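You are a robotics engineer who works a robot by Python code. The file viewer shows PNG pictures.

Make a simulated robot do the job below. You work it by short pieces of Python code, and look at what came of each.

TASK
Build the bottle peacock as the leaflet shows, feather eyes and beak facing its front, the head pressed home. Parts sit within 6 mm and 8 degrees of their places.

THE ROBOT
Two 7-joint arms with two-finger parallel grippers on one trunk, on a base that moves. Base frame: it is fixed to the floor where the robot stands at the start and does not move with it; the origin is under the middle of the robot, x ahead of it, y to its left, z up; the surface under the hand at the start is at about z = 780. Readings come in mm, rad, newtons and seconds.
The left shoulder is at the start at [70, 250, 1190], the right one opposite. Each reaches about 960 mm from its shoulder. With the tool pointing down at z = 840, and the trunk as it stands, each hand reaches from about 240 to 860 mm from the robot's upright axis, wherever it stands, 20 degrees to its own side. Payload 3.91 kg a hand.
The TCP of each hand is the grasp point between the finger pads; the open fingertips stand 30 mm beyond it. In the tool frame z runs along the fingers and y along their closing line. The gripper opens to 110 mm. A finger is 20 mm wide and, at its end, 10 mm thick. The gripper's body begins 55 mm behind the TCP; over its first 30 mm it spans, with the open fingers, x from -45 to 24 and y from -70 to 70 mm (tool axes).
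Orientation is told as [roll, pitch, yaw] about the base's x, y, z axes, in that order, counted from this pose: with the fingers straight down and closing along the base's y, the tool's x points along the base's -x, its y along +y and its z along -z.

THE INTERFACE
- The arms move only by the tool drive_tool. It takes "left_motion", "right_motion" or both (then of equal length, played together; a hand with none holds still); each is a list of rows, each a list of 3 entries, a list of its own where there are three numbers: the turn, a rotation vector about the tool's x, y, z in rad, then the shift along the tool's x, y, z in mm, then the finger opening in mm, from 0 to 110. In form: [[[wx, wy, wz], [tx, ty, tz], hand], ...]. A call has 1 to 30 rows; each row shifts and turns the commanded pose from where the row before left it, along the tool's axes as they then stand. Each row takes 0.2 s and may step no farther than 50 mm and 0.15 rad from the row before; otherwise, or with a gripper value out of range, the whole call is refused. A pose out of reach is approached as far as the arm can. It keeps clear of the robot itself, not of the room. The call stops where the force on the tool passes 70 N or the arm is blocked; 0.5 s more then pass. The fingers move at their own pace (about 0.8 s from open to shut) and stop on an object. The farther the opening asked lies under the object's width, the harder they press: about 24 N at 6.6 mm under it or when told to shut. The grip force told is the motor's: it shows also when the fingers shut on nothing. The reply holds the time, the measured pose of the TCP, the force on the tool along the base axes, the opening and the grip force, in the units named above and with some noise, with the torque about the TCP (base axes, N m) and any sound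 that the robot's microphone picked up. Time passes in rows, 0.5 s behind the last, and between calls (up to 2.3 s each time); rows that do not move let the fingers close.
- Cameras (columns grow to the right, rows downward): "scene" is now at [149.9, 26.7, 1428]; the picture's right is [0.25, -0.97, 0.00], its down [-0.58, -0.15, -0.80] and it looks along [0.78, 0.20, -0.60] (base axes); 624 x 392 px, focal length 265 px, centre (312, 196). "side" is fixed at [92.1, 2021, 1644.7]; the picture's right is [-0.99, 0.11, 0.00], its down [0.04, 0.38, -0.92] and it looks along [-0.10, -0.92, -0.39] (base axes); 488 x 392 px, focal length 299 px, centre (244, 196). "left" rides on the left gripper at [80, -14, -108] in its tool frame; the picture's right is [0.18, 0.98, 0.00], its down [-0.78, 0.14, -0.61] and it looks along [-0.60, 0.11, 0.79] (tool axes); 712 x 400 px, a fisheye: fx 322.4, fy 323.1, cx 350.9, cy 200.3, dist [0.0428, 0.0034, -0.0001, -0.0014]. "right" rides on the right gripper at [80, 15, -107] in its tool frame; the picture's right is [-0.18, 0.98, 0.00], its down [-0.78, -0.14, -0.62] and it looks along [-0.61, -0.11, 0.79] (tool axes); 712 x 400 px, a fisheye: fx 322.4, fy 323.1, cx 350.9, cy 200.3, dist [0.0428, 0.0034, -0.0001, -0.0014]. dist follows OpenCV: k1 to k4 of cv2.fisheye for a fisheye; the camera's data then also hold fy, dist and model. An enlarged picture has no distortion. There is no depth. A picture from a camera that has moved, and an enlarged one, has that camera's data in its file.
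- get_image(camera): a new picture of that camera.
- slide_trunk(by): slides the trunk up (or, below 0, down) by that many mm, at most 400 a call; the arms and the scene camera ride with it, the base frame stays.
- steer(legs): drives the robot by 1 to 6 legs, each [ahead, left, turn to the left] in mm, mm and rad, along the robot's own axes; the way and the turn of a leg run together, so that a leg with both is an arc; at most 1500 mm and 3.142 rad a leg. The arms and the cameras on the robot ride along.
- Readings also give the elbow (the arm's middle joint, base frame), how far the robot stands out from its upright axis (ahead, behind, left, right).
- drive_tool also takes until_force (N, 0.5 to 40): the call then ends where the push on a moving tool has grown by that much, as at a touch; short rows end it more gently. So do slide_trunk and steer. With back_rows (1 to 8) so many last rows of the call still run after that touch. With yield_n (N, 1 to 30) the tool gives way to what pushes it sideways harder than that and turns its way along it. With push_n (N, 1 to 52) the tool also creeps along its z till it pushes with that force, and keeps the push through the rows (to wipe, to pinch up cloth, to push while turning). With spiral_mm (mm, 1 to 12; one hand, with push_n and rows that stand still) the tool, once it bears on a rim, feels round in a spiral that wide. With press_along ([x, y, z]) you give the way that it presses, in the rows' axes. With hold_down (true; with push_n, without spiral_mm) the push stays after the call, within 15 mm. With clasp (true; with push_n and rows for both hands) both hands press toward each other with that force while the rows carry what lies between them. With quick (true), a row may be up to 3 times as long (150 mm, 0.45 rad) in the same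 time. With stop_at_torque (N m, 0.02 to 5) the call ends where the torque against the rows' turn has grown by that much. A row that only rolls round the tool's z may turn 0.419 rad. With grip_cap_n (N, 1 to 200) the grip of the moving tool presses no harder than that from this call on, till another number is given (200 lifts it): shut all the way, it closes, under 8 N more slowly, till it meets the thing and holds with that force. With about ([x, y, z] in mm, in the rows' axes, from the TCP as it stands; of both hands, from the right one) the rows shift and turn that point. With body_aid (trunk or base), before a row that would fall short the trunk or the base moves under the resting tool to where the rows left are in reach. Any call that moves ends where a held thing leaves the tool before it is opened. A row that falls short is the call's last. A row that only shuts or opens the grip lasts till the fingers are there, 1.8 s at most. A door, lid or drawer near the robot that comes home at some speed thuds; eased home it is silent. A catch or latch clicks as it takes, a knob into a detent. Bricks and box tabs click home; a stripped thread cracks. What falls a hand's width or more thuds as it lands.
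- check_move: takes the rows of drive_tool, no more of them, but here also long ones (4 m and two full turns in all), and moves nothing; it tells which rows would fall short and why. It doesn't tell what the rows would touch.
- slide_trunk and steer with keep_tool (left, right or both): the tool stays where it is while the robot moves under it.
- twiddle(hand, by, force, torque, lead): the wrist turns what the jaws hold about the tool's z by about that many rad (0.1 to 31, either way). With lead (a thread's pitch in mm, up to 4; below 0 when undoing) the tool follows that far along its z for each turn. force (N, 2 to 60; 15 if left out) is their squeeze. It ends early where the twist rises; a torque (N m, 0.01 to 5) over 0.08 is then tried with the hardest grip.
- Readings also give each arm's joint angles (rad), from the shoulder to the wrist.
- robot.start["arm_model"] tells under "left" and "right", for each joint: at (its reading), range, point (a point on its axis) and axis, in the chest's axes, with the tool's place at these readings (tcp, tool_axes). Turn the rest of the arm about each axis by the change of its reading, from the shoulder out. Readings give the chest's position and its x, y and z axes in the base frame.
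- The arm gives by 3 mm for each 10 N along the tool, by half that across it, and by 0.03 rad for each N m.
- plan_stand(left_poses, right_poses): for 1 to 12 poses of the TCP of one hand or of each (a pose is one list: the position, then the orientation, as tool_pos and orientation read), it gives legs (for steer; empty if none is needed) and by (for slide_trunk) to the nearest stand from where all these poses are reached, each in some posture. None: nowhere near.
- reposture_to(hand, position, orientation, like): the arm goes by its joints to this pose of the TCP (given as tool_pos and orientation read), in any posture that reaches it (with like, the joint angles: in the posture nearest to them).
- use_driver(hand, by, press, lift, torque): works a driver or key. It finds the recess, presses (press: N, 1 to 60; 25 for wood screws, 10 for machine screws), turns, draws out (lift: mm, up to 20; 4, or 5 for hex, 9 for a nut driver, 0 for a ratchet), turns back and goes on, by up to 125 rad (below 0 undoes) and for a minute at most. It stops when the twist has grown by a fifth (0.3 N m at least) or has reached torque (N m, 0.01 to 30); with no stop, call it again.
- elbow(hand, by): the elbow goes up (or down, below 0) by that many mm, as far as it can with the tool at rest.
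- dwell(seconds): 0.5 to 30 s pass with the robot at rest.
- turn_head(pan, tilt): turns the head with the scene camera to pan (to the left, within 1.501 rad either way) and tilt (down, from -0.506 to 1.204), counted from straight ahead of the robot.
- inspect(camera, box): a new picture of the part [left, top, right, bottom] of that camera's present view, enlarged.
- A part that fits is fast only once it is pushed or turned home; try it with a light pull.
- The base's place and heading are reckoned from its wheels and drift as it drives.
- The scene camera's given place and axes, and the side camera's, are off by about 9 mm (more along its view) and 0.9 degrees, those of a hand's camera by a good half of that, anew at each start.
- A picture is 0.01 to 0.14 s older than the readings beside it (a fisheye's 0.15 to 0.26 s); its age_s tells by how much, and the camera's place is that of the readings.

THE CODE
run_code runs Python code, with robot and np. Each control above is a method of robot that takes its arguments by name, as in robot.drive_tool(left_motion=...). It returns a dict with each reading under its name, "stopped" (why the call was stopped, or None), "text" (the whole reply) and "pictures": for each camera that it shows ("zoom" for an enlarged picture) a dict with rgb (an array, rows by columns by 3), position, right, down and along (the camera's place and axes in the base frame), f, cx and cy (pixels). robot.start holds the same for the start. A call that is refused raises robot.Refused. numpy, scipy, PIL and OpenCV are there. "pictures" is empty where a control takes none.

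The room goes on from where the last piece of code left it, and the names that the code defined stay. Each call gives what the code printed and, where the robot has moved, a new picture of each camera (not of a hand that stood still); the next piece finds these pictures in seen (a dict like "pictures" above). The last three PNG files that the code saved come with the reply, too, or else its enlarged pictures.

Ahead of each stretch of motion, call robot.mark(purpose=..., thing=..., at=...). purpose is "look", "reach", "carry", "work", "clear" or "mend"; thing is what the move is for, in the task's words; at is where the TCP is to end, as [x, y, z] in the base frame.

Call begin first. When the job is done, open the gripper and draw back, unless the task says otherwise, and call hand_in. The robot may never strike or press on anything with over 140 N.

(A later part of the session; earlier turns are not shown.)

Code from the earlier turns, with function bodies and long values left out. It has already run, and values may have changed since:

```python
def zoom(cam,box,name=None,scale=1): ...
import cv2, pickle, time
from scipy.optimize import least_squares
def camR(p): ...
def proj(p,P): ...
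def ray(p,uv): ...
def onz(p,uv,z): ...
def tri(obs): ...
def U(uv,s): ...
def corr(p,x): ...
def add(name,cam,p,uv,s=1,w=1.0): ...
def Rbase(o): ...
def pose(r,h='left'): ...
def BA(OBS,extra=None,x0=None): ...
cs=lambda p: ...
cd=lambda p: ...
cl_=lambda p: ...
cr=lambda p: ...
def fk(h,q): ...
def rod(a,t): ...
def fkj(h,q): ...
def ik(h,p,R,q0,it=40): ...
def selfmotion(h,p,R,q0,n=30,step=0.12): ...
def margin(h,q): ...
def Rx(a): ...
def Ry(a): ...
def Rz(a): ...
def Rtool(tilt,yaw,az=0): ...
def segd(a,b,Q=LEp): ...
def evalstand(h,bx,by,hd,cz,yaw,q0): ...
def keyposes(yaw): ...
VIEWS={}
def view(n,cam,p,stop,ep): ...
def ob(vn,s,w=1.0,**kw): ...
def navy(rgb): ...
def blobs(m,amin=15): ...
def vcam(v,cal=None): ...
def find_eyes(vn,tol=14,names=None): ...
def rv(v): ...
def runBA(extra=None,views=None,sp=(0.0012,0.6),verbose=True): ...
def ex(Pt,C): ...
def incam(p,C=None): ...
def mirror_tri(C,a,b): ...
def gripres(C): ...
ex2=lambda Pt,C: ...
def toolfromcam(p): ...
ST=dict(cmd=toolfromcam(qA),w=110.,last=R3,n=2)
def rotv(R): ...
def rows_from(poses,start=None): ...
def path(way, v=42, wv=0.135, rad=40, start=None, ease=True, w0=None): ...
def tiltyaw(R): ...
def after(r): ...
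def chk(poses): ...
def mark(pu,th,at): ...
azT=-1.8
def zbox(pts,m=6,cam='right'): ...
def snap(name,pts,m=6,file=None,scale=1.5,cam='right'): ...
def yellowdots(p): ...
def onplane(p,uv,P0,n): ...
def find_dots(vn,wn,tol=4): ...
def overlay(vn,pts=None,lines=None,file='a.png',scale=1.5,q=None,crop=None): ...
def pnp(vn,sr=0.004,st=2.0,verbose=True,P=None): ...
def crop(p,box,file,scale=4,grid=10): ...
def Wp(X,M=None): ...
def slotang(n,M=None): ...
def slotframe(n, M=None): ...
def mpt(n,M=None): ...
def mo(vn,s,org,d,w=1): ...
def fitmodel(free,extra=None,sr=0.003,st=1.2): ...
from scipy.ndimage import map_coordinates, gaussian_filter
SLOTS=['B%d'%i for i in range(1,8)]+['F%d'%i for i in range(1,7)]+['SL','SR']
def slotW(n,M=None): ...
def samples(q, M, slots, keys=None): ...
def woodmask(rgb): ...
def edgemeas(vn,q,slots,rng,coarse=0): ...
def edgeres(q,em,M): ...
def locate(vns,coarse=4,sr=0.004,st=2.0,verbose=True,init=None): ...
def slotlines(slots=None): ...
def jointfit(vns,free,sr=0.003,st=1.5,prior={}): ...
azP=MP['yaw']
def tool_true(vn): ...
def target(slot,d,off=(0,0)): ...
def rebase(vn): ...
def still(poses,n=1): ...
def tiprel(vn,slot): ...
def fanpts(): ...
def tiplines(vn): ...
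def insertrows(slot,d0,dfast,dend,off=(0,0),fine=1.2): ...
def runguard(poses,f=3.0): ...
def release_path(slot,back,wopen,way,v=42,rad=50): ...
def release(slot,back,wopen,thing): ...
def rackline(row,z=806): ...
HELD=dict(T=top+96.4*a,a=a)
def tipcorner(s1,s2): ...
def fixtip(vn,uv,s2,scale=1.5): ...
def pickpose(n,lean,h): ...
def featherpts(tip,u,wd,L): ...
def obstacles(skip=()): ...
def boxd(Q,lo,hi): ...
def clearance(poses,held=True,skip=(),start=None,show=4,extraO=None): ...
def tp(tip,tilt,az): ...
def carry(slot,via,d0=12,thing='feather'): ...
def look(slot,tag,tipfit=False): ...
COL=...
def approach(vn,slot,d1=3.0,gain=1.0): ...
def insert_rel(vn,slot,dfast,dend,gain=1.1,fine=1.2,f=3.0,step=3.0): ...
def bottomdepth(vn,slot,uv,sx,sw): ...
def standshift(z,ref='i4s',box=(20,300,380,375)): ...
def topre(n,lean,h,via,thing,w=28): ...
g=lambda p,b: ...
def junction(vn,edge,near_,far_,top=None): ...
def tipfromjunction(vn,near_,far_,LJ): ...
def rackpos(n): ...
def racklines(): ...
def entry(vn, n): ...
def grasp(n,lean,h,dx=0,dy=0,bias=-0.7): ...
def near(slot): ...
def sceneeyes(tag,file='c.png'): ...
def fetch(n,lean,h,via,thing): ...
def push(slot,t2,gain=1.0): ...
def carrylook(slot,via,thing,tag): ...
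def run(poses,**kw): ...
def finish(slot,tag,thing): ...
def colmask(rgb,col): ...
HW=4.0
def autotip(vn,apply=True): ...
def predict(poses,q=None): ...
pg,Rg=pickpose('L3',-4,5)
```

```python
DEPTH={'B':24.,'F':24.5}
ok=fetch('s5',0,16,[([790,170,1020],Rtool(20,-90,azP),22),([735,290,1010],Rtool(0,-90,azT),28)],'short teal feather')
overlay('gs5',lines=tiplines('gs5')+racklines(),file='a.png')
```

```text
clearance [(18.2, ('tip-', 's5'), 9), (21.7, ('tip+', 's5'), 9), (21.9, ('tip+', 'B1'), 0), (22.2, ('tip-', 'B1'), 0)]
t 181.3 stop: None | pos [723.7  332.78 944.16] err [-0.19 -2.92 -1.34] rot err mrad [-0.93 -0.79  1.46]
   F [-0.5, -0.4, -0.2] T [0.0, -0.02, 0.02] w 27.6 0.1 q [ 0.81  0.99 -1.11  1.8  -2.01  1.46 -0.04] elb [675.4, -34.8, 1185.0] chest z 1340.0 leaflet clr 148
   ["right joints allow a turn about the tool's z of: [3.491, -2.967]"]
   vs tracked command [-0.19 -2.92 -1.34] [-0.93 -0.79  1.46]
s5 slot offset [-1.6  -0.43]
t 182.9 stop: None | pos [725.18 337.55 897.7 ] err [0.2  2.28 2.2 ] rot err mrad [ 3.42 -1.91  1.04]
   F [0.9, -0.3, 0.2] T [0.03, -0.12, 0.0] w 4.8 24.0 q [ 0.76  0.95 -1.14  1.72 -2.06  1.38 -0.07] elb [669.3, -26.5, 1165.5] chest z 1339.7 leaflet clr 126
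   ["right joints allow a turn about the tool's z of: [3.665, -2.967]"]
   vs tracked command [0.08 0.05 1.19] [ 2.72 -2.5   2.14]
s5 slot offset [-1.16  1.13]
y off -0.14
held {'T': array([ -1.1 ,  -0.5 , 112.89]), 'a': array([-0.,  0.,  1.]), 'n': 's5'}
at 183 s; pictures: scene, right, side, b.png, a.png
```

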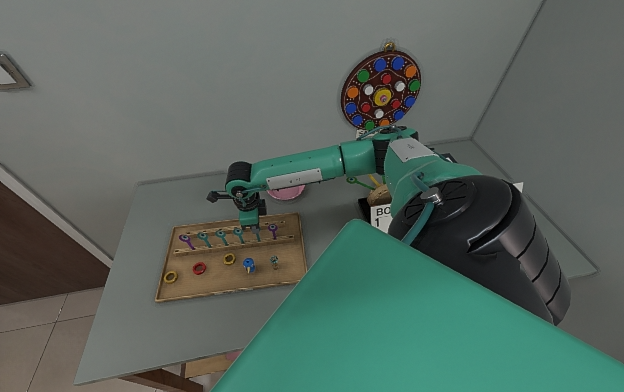

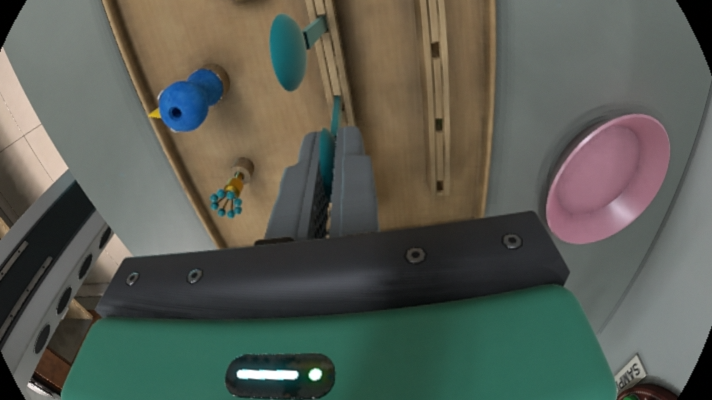

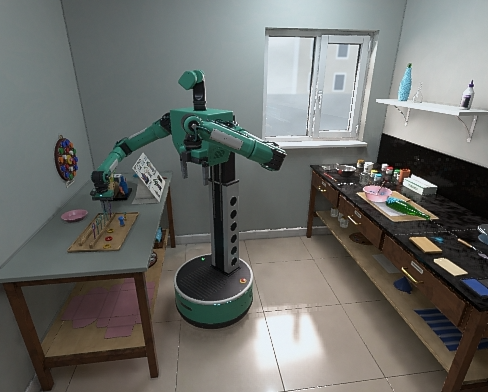

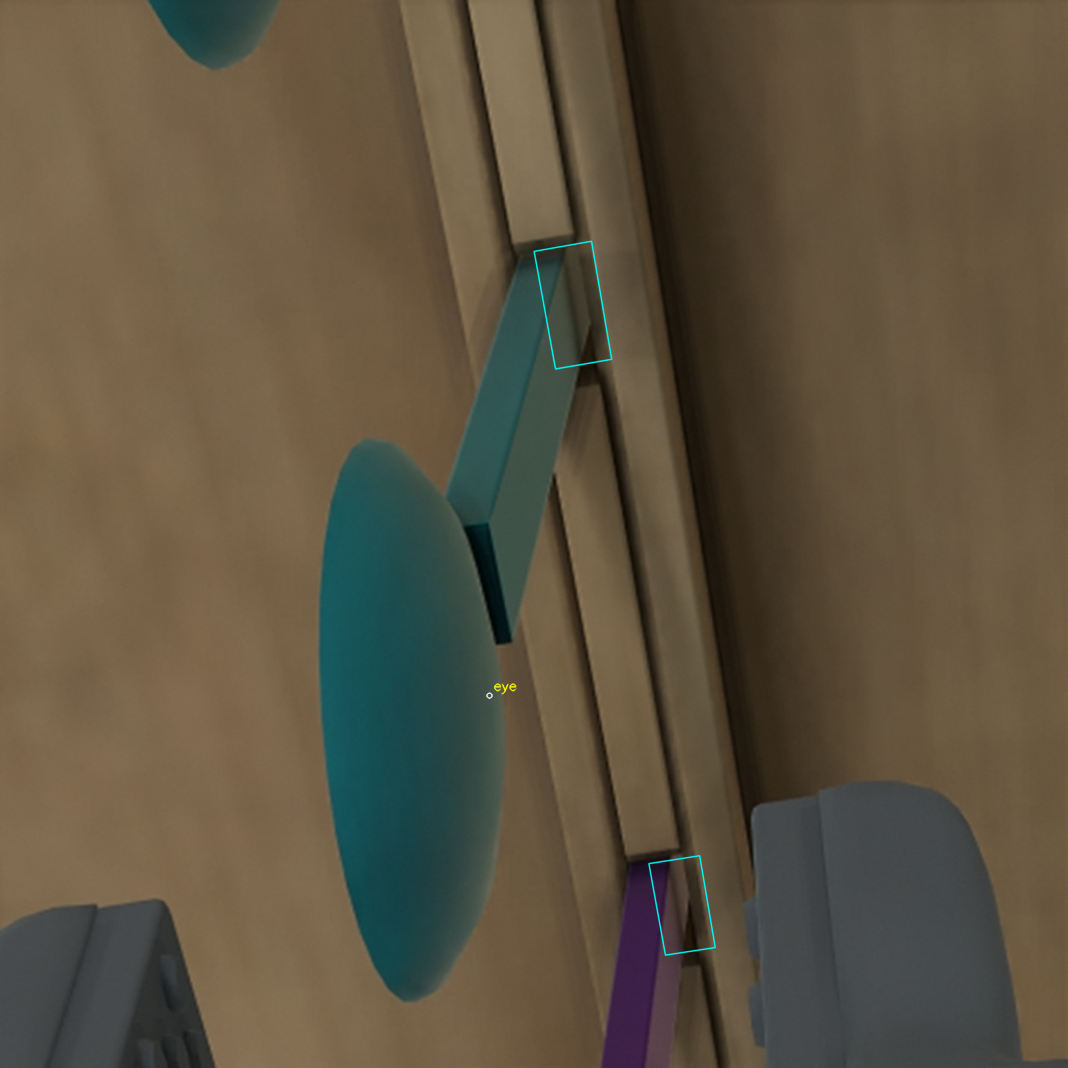

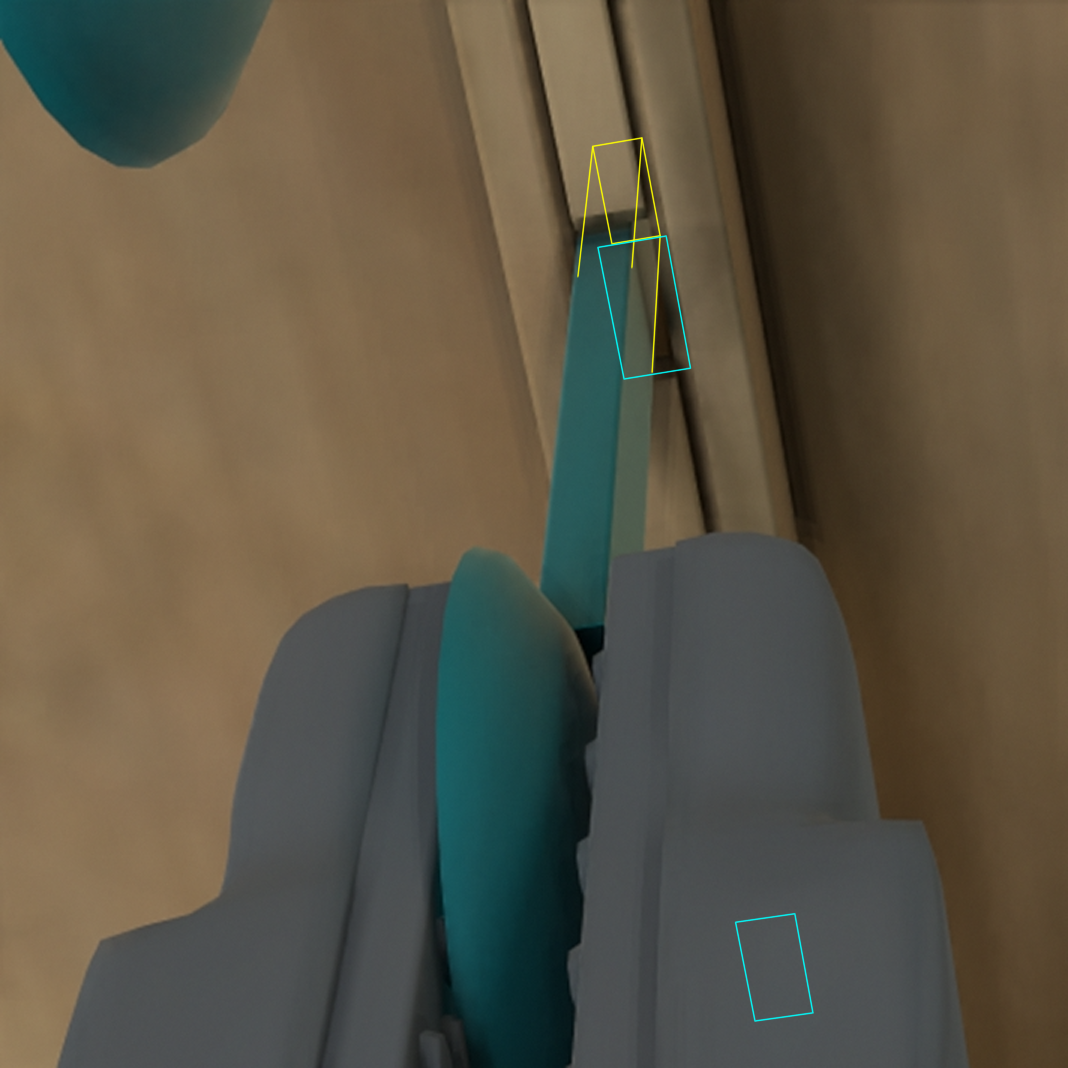

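```python
def carry(slot,via,d0=15,thing='feather'):
    p0,R0=ST['cmd']; a=[(p0+[0,0,z],R0,0) for z in (5,15,32)]; ox=-1.5 if slot[0]=='F' else 0
    b=path([(p,R,0) for p,R in via]+[(*target(slot,45,(0,3*ox)),0),(*target(slot,d0,(0,ox)),0)],start=a[-1][:2],v=40,rad=35)
    poses=still(a+b,2); print(len(poses)); cl=clearance(poses); t=chk(poses) if len(poses)<=30 else 'too long'; print('arm',predict(poses))
    if 'every row' not in t or cl<7: print('NOT RUN',t); return None
    mark('carry',thing,target(slot,-DEPTH[slot[0]])[0]); return run(poses)
def near(slot):
    c=[s_ for s_ in SLOTS if s_[0]!='S' and -20<slotang(s_)-slotang(slot)<45]
    return [slotW(s_)[0] for s_ in c]+[slotW(slot)[0]+[-25 if slot[0]=='F' else -45,0,0],slotW(slot)[0]+[20,0,0]]
ST['cmd']=ST['tc']; p0,R0=ST['cmd']; tip0=p0+R0@HELD['T']
carrylook('F6',[tp(tip0+[4,0,150],0,azT),tp([790,-60,950],0,azP),tp([793,-150,945],-25,azP)],'short teal feather','f6')
```

```text
26
clearance [(12.0, ('fin+', 'B6'), 23), (12.3, ('fin+', 'B7'), 24), (13.6, ('part', 'fan'), 23), (16.1, ('tip+', 'B6'), 24)]
arm (array([ 1.42,  1.71, -2.55,  0.82,  0.03,  1.37, -2.43]), array([ 565., -239., 1330.]), 173, 128)
t 188.8 stop: None | pos [ 808.38 -265.7   963.64] err [1.36 0.73 1.43] rot err mrad [-3.75 -3.24  1.56]
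   F [0.7, -0.2, -0.5] T [0.02, 0.0, 0.02] w 4.8 24.2 q [ 1.4   1.7  -2.55  0.82  0.05  1.37 -2.44] elb [566.9, -236.4, 1332.7] chest z 1341.8 leaflet clr 174
   ["right joints allow a turn about the tool's z of: [5.411, -0.524]"]
   vs tracked command [1.36 0.73 1.43] [-3.75 -3.24  1.56]
['f6b'] n 27 rms px 0.67 med 0.20 corr [ 2.68 -0.   -0.14] [1.22 1.46 0.51]
tip shift w -0.23 y -0.52, fit px 1.0 
F6 tip: out 15.90  width -0.27  thick 0.57 | axis err deg: width -0.07 thick 0.09 twist 0.19
at 189 s; pictures: scene, right, side, a.png, b.png
```

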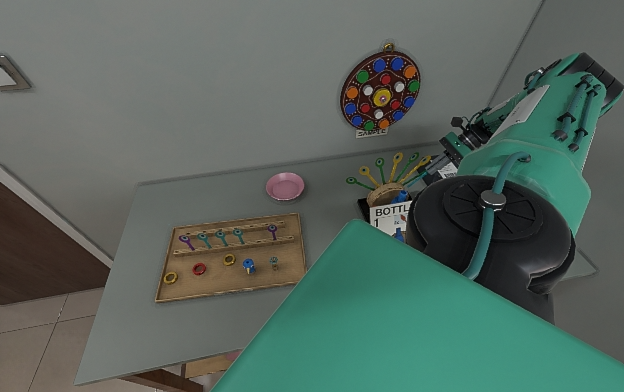

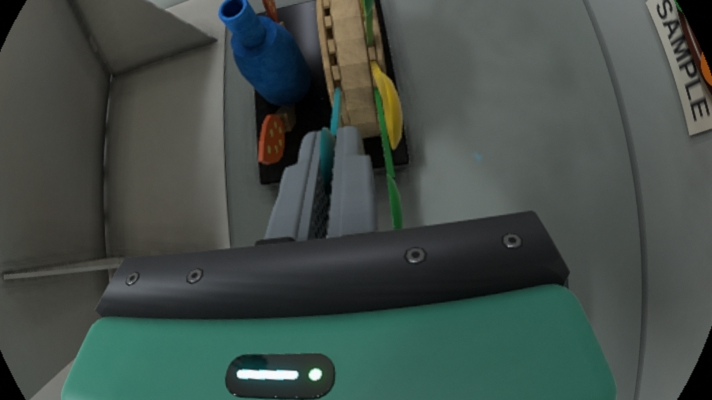

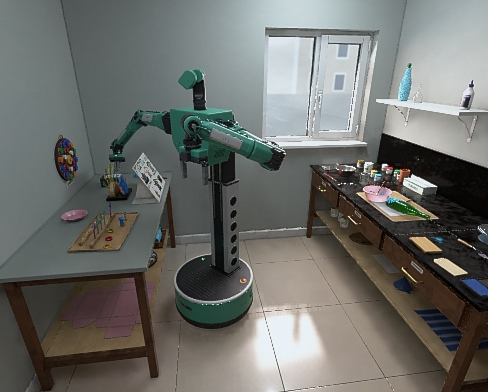

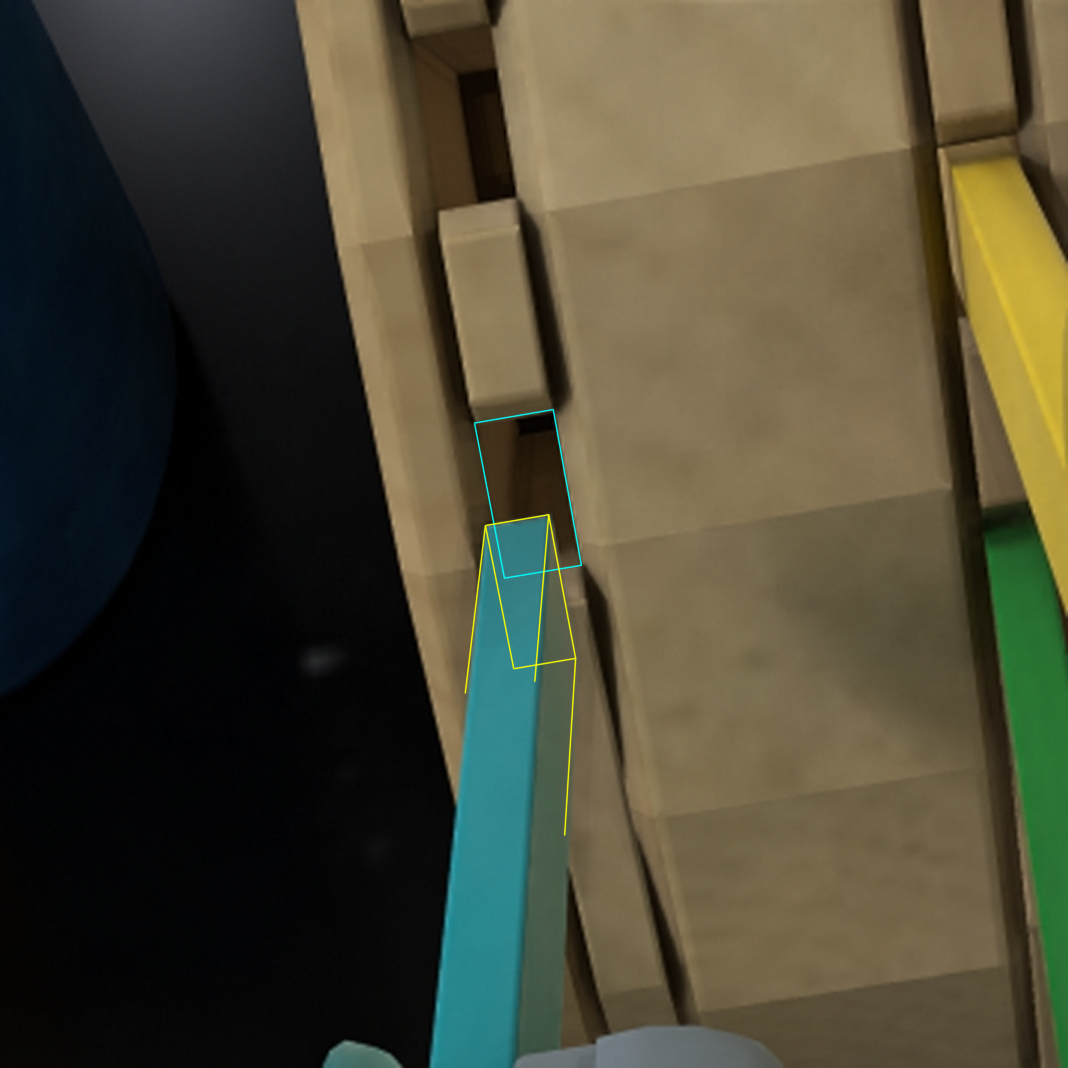

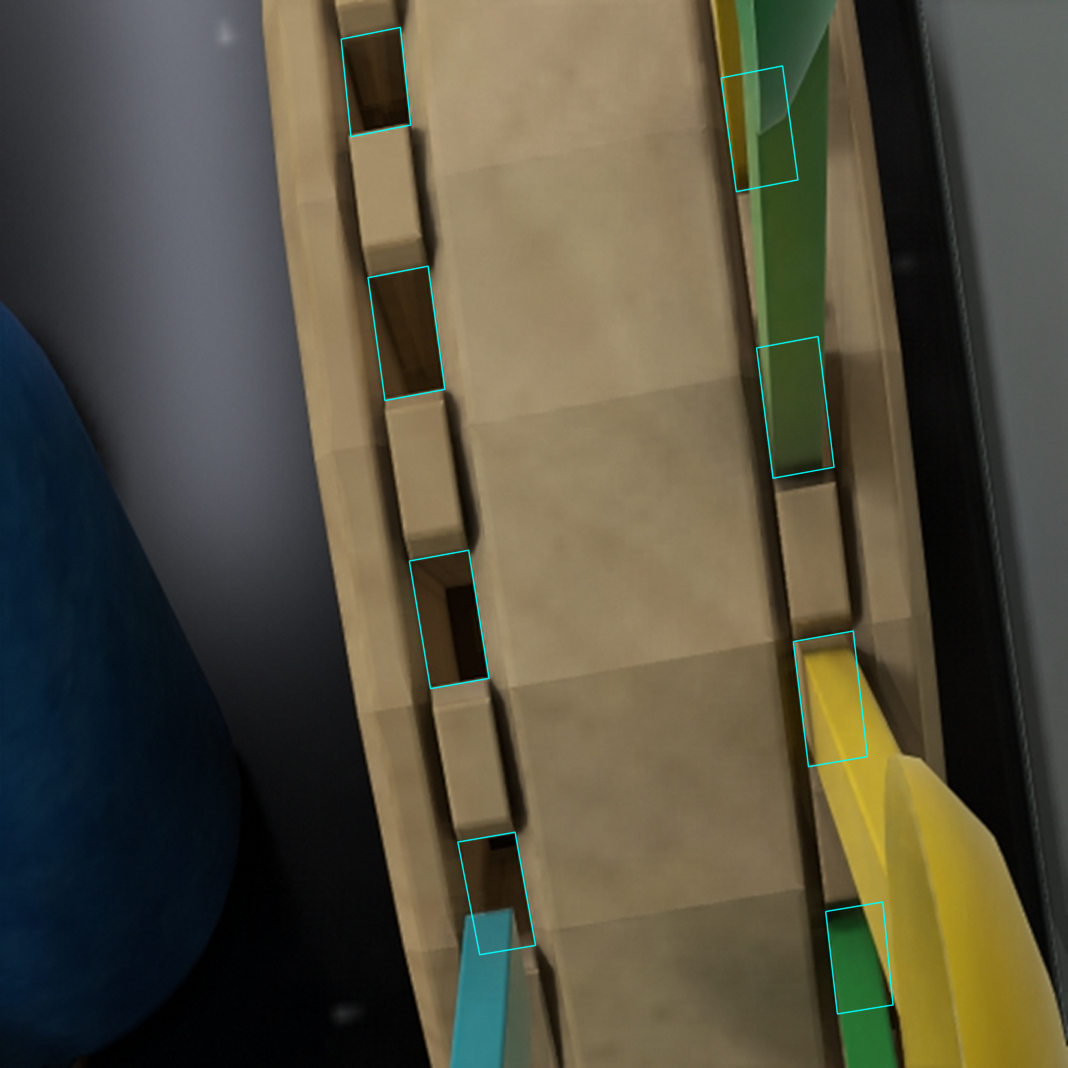

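```python
rebase('f6'); clearance([(*target('F6',-25),13)],held=False)
finish('F6','f6','short teal feather')
```

```text
clearance [(5.3, ('fin+', 'B6'), 0), (5.6, ('fin+', 'B7'), 0), (9.0, ('body', 'B6'), 0), (9.3, ('body', 'B7'), 0)]
F6 tip: out 15.90  width -0.27  thick 0.57 | axis err deg: width -0.07 thick 0.09 twist 0.19
t 189.9 stop: None | pos [ 806.4  -256.36  953.27] err [-2.21  1.98 -0.68] rot err mrad [-1.64  1.53  0.3 ]
   F [0.5, 0.0, -0.2] T [0.02, -0.03, 0.02] w 4.8 23.9 q [ 1.35  1.66 -2.58  0.84  0.14  1.34 -2.48] elb [575.4, -228.5, 1335.6] chest z 1346.4 leaflet clr 171
   ["right joints allow a turn about the tool's z of: [5.411, -0.524]"]
   vs tracked command [-0.11  1.35 -0.31] [-1.78 -1.12  1.31]
['f6xb'] n 21 rms px 0.82 med 0.36 corr [ 2.3  -0.12  0.64] [0.84 2.8  0.5 ]
tip shift w 0.02 y 0.06, fit px 1.1 
F6 tip: out 2.76  width -1.25  thick -1.61 | axis err deg: width -0.03 thick 0.05 twist 0.11
F6 tip: out 2.76  width -1.25  thick -1.61 | axis err deg: width -0.03 thick 0.05 twist 0.11
t 194.2 stop: stopped in row 19 (right hand): the force on the tool changed by as much as was asked; the commanded pose now lies on the row's line, as far along as the tool got | pos [ 807.85 -239.24  934.76] err [ 0.31 -3.97  6.16] rot err mrad [-2.78 -0.42  1.24]
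   F [0.0, -0.4, -0.1] T [0.0, 0.09, 0.03] w 4.8 23.8 q [ 1.22  1.59 -2.57  0.85  0.28  1.3  -2.54] elb [596.7, -213.7, 1331.5] chest z 1347.4 leaflet clr 166
   ["right joints allow a turn about the tool's z of: [5.411, -0.349]", "stopped in row 19 (right hand): the force on the tool changed by as much as was asked; the commanded pose now lies on the row's line, as far along as the tool got"]
   vs tracked command [ 0.59 -0.36 -0.35] [-1.89 -1.28  1.35]
['f6xyb'] n 21 rms px 0.79 med 0.25 corr [-0.27  0.53 -0.22] [0.59 0.57 0.98]
F6 tip: out -23.96  width -0.36  thick 0.50 | axis err deg: width -0.21 thick 0.03 twist 0.20
at 194 s; pictures: scene, right, side, a.png, b.png
```

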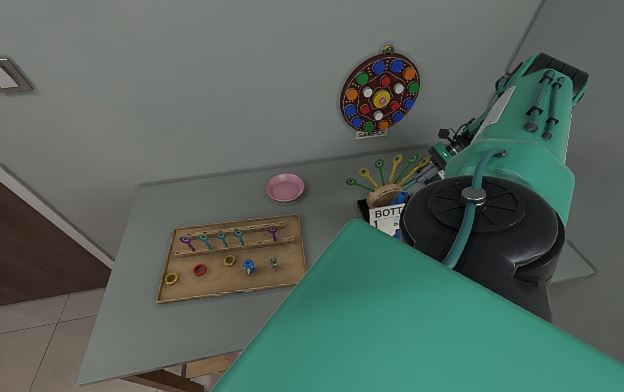

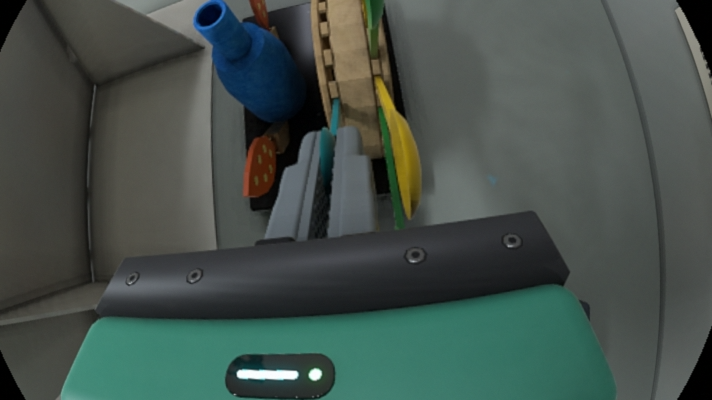

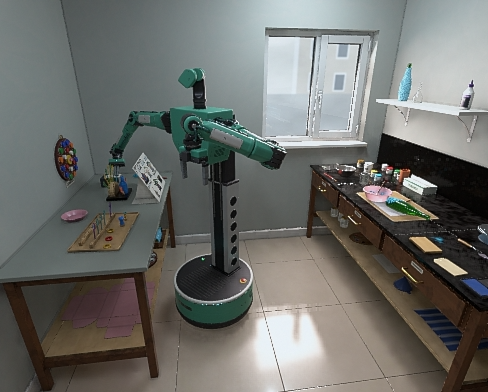

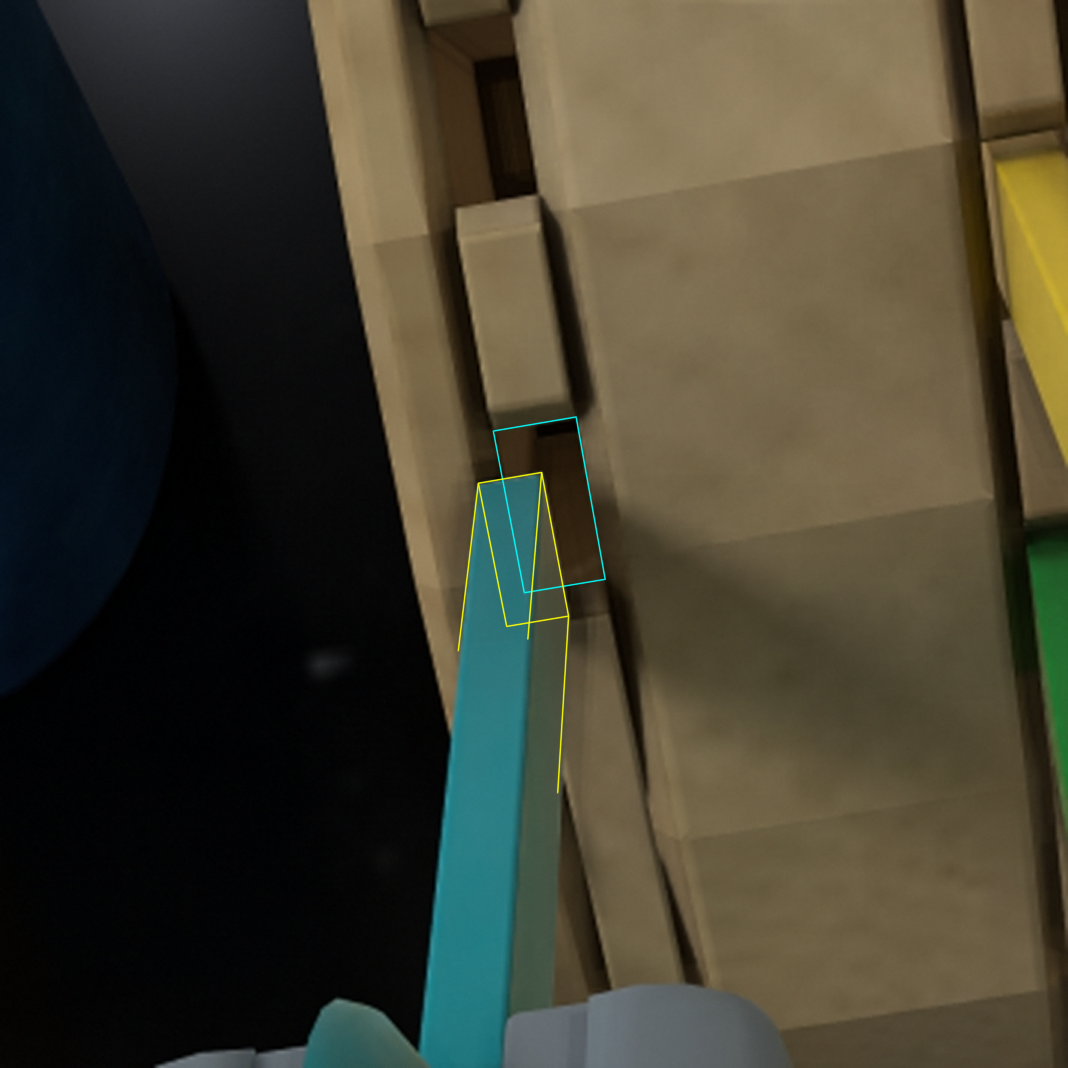

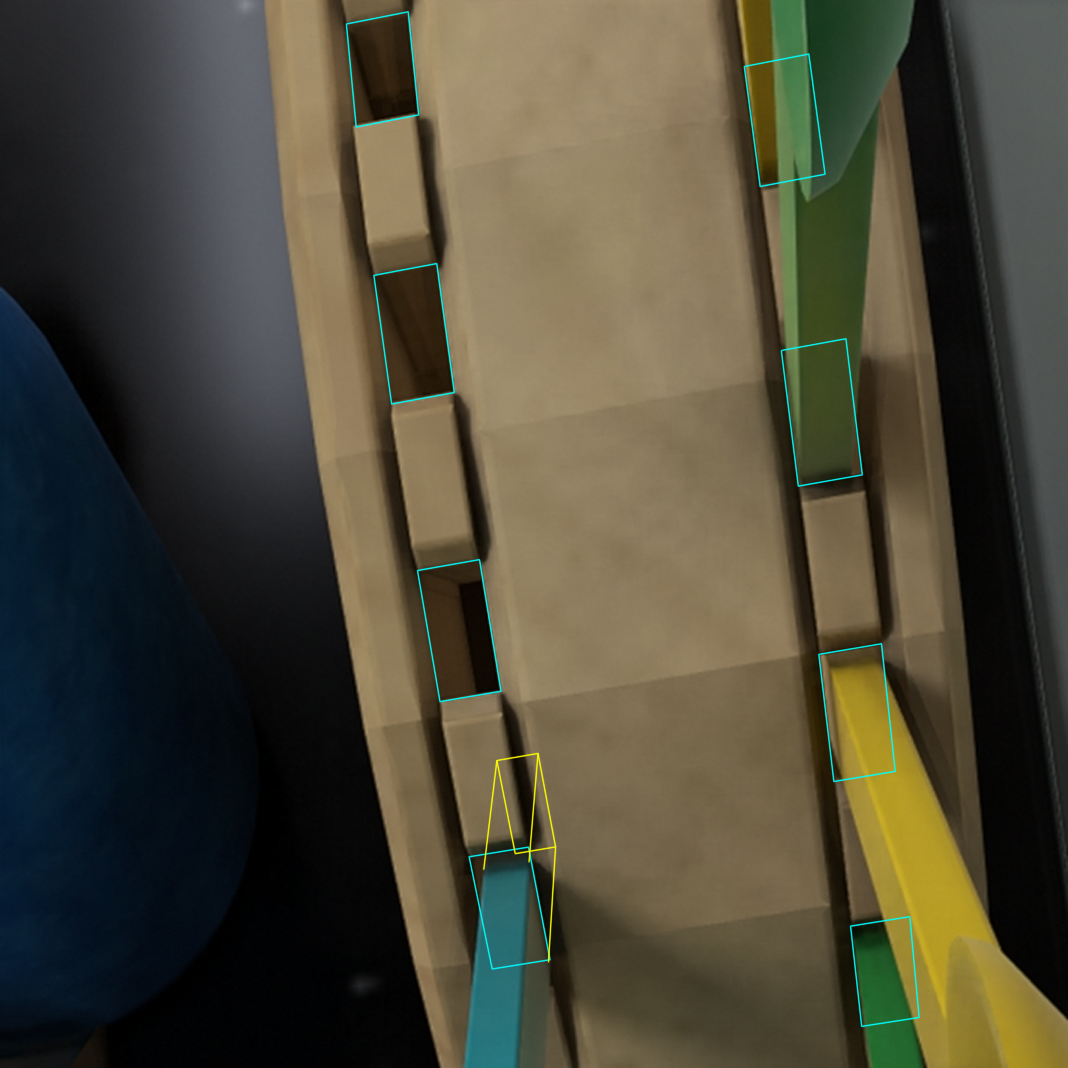

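```python
thing='short teal feather'
rebase(ST['tag']); release('F6',50,13,thing); ST['cmd']=ST['tc']
thing='short purple feather'
y=rackpos('s6')[1]
if fetch('s6',0,16,[([788,-215,1020],Rtool(-25,-90,azP),18),([770,-60,1030],Rtool(0,-90,azP),28),([735,y-50,1010],Rtool(0,-90,azT),28)],thing):
    ST['cmd']=ST['tc']; p0,R0=ST['cmd']; tip0=p0+R0@HELD['T']
    overlay('gs6',lines=racklines(),file='c.png')
    print(tip0, target('F5',45), slotW('F5'))
```

```text
t 195.7 stop: None | pos [ 808.68 -272.15  970.9 ] err [-1.02  1.44  0.38] rot err mrad [1.08 2.55 0.31]
   F [0.1, 0.8, -0.4] T [0.01, 0.04, 0.03] w 12.6 0.0 q [ 1.04  1.64 -2.38  0.79  0.24  1.4  -2.52] elb [585.4, -221.9, 1343.5] chest z 1351.4 leaflet clr 184
   ["right joints allow a turn about the tool's z of: [5.411, -0.524]"]
   vs tracked command [-0.1   0.66 -0.91] [-0.62  1.06  1.54]
clearance [(7.6, ('fin+', 'B6'), 0), (11.0, ('tip+', 'B6'), 0), (13.5, ('tip+', 'B7'), 0), (15.6, ('fin+', 'B7'), 0)]
t 199.5 stop: None | pos [723.22 282.79 946.43] err [ 0.68 -0.91  0.93] rot err mrad [-1.55  0.36 -2.95]
   F [0.3, -0.2, 0.2] T [0.01, 0.02, -0.01] w 27.7 0.0 q [ 0.46  1.   -0.7   1.88 -2.1   1.57 -0.15] elb [632.3, -80.3, 1145.4] chest z 1343.0 leaflet clr 104
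   ["right joints allow a turn about the tool's z of: [3.491, -2.967]"]
   vs tracked command [ 0.68 -0.91  0.93] [-1.55  0.36 -2.95]
s6 slot offset [-1.72 -0.27]
t 201.1 stop: None | pos [724.23 286.41 896.6 ] err [0.71 2.98 1.1 ] rot err mrad [6.77 1.85 6.72]
   F [0.4, 0.4, 0.0] T [0.0, -0.04, 0.01] w 4.7 24.4 q [ 0.42  0.96 -0.75  1.79 -2.17  1.48 -0.2 ] elb [626.9, -70.9, 1128.1] chest z 1343.0 leaflet clr 82
   ["right joints allow a turn about the tool's z of: [3.665, -2.967]"]
   vs tracked command [1.2  2.23 1.79] [5.6  2.13 4.5 ]
s6 slot offset [-0.91 -0.15]
y off 0.20
held {'T': array([ -3.61,  -0.5 , 111.77]), 'a': array([-0.01,  0.  ,  1.  ]), 'n': 's6'}
[722.7  281.43 783.47] (array([ 807.  , -228.65, 1021.53]), array([[-0.04,  1.  , -0.02],
       [ 0.9 ,  0.04,  0.44],
       [ 0.44,  0.  , -0.9 ]])) (array([ 803.9 , -163.77,  878.8 ]), array([ 0.02, -0.43,  0.9 ]), array([-0.04,  0.9 ,  0.43]), array([1.  , 0.04, 0.  ]))
at 201 s; pictures: scene, right, side, b.png, c.png
```

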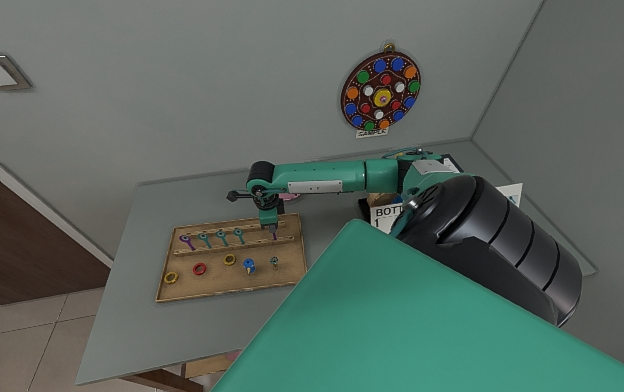

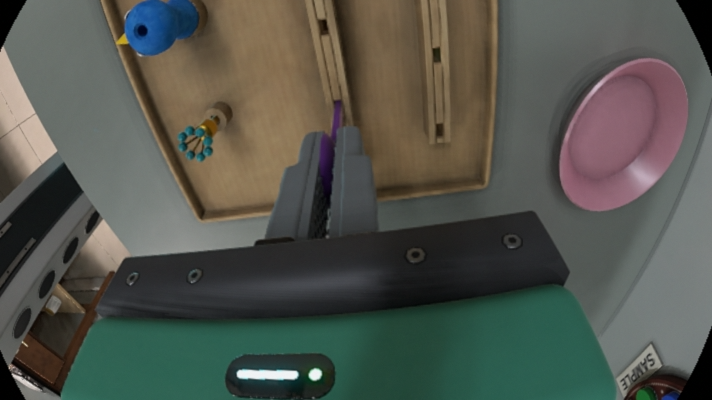

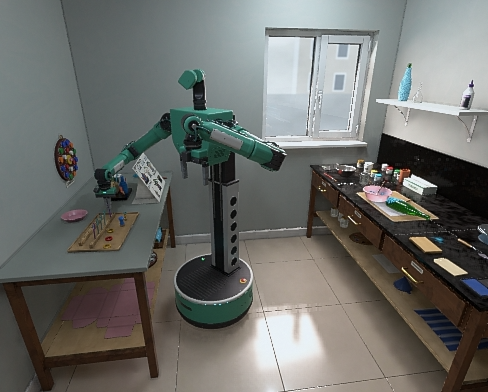

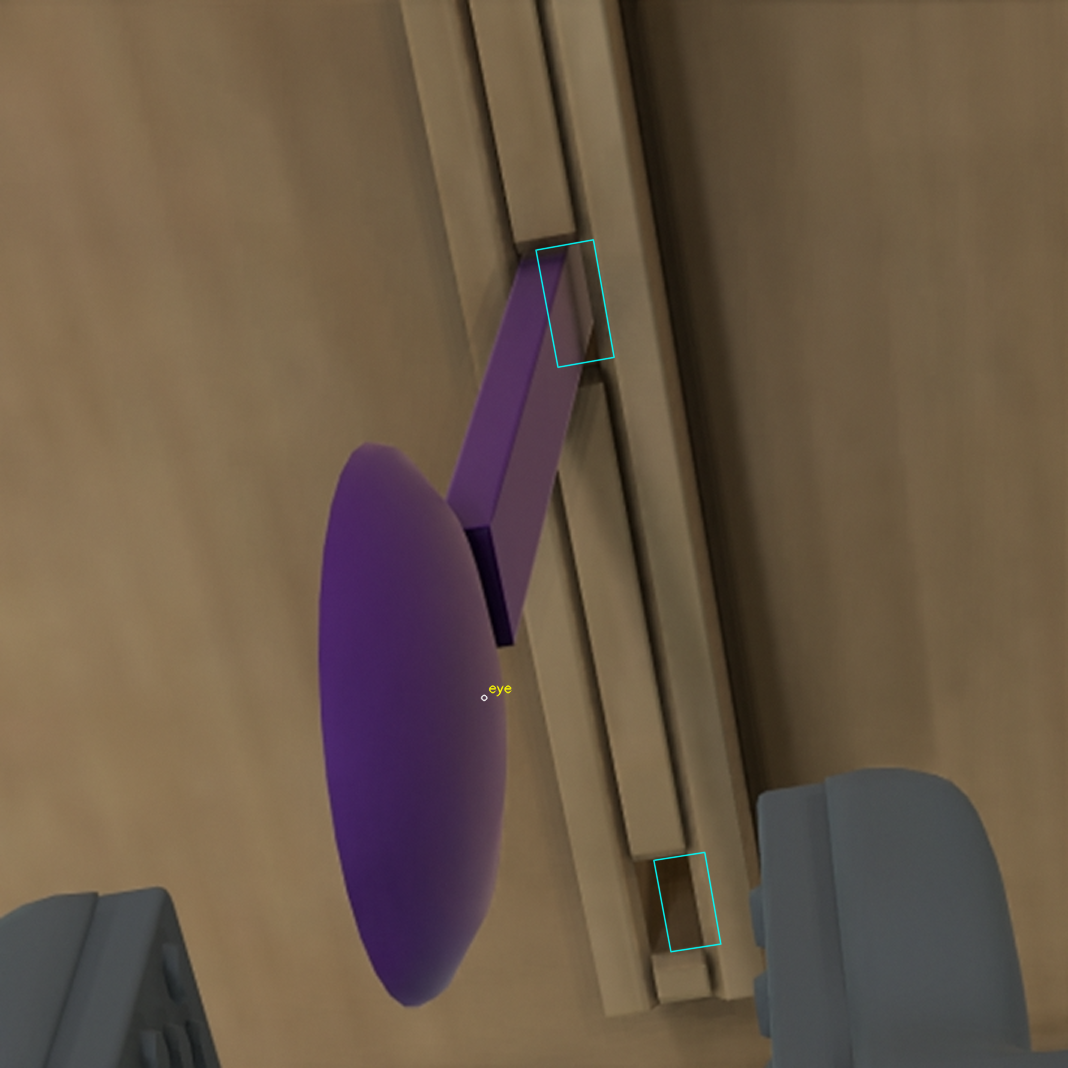

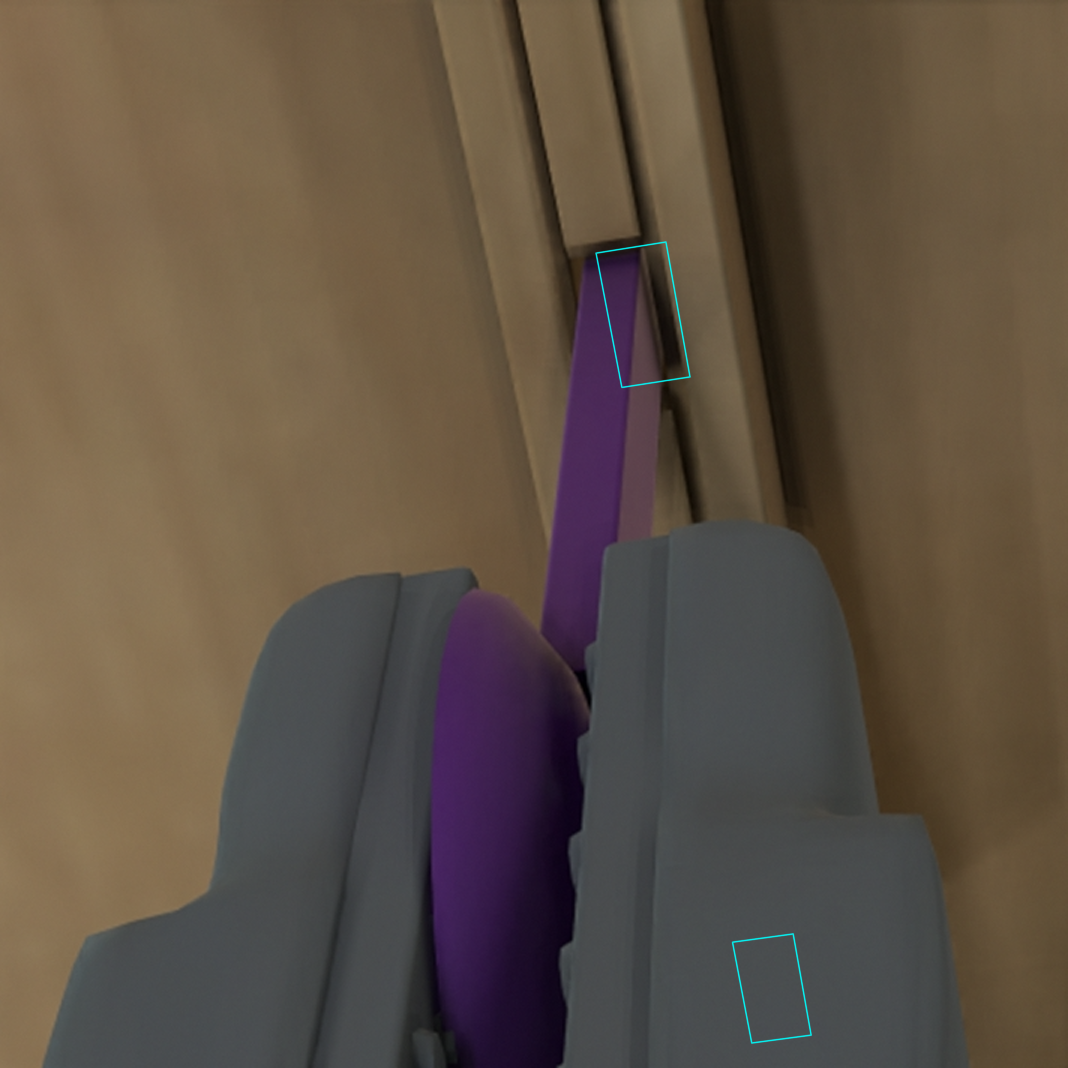

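```python
carrylook('F5',[tp(tip0+[4,0,150],0,azT),tp([780,-60,950],0,azP),tp([792,-165,940],-15,azP)],thing,'f5')
```

```text
23
clearance [(11.7, ('fin+', 'B5'), 20), (12.9, ('fin+', 'B6'), 20), (13.6, ('part', 'fan'), 20), (16.1, ('tip+', 'B5'), 20)]
arm (array([ 0.85,  1.88, -1.77,  1.29, -0.44,  0.97, -2.05]), array([ 531., -257., 1408.]), 216, 83)
t 206.2 stop: None | pos [ 805.17 -218.55  993.58] err [ 0.19 -2.75 -0.87] rot err mrad [-4.24 -0.03 -2.17]
   F [0.1, 1.0, 0.7] T [-0.01, -0.03, -0.01] w 4.7 24.3 q [ 0.87  1.88 -1.78  1.29 -0.44  0.97 -2.06] elb [532.0, -254.0, 1407.3] chest z 1344.3 leaflet clr 214
   ["right joints allow a turn about the tool's z of: [5.76, -1.047]"]
   vs tracked command [ 0.19 -2.75 -0.87] [-4.24 -0.03 -2.17]
['f5b'] n 33 rms px 0.57 med 0.41 corr [ 1.02  0.88 -1.8 ] [ 0.43 -1.15  0.27]
tip shift w 0.05 y -0.20, fit px 0.5 
F5 tip: out 14.42  width -2.43  thick -0.89 | axis err deg: width -0.18 thick 0.03 twist -0.00
at 206 s; pictures: scene, right, side, a.png, b.png
```

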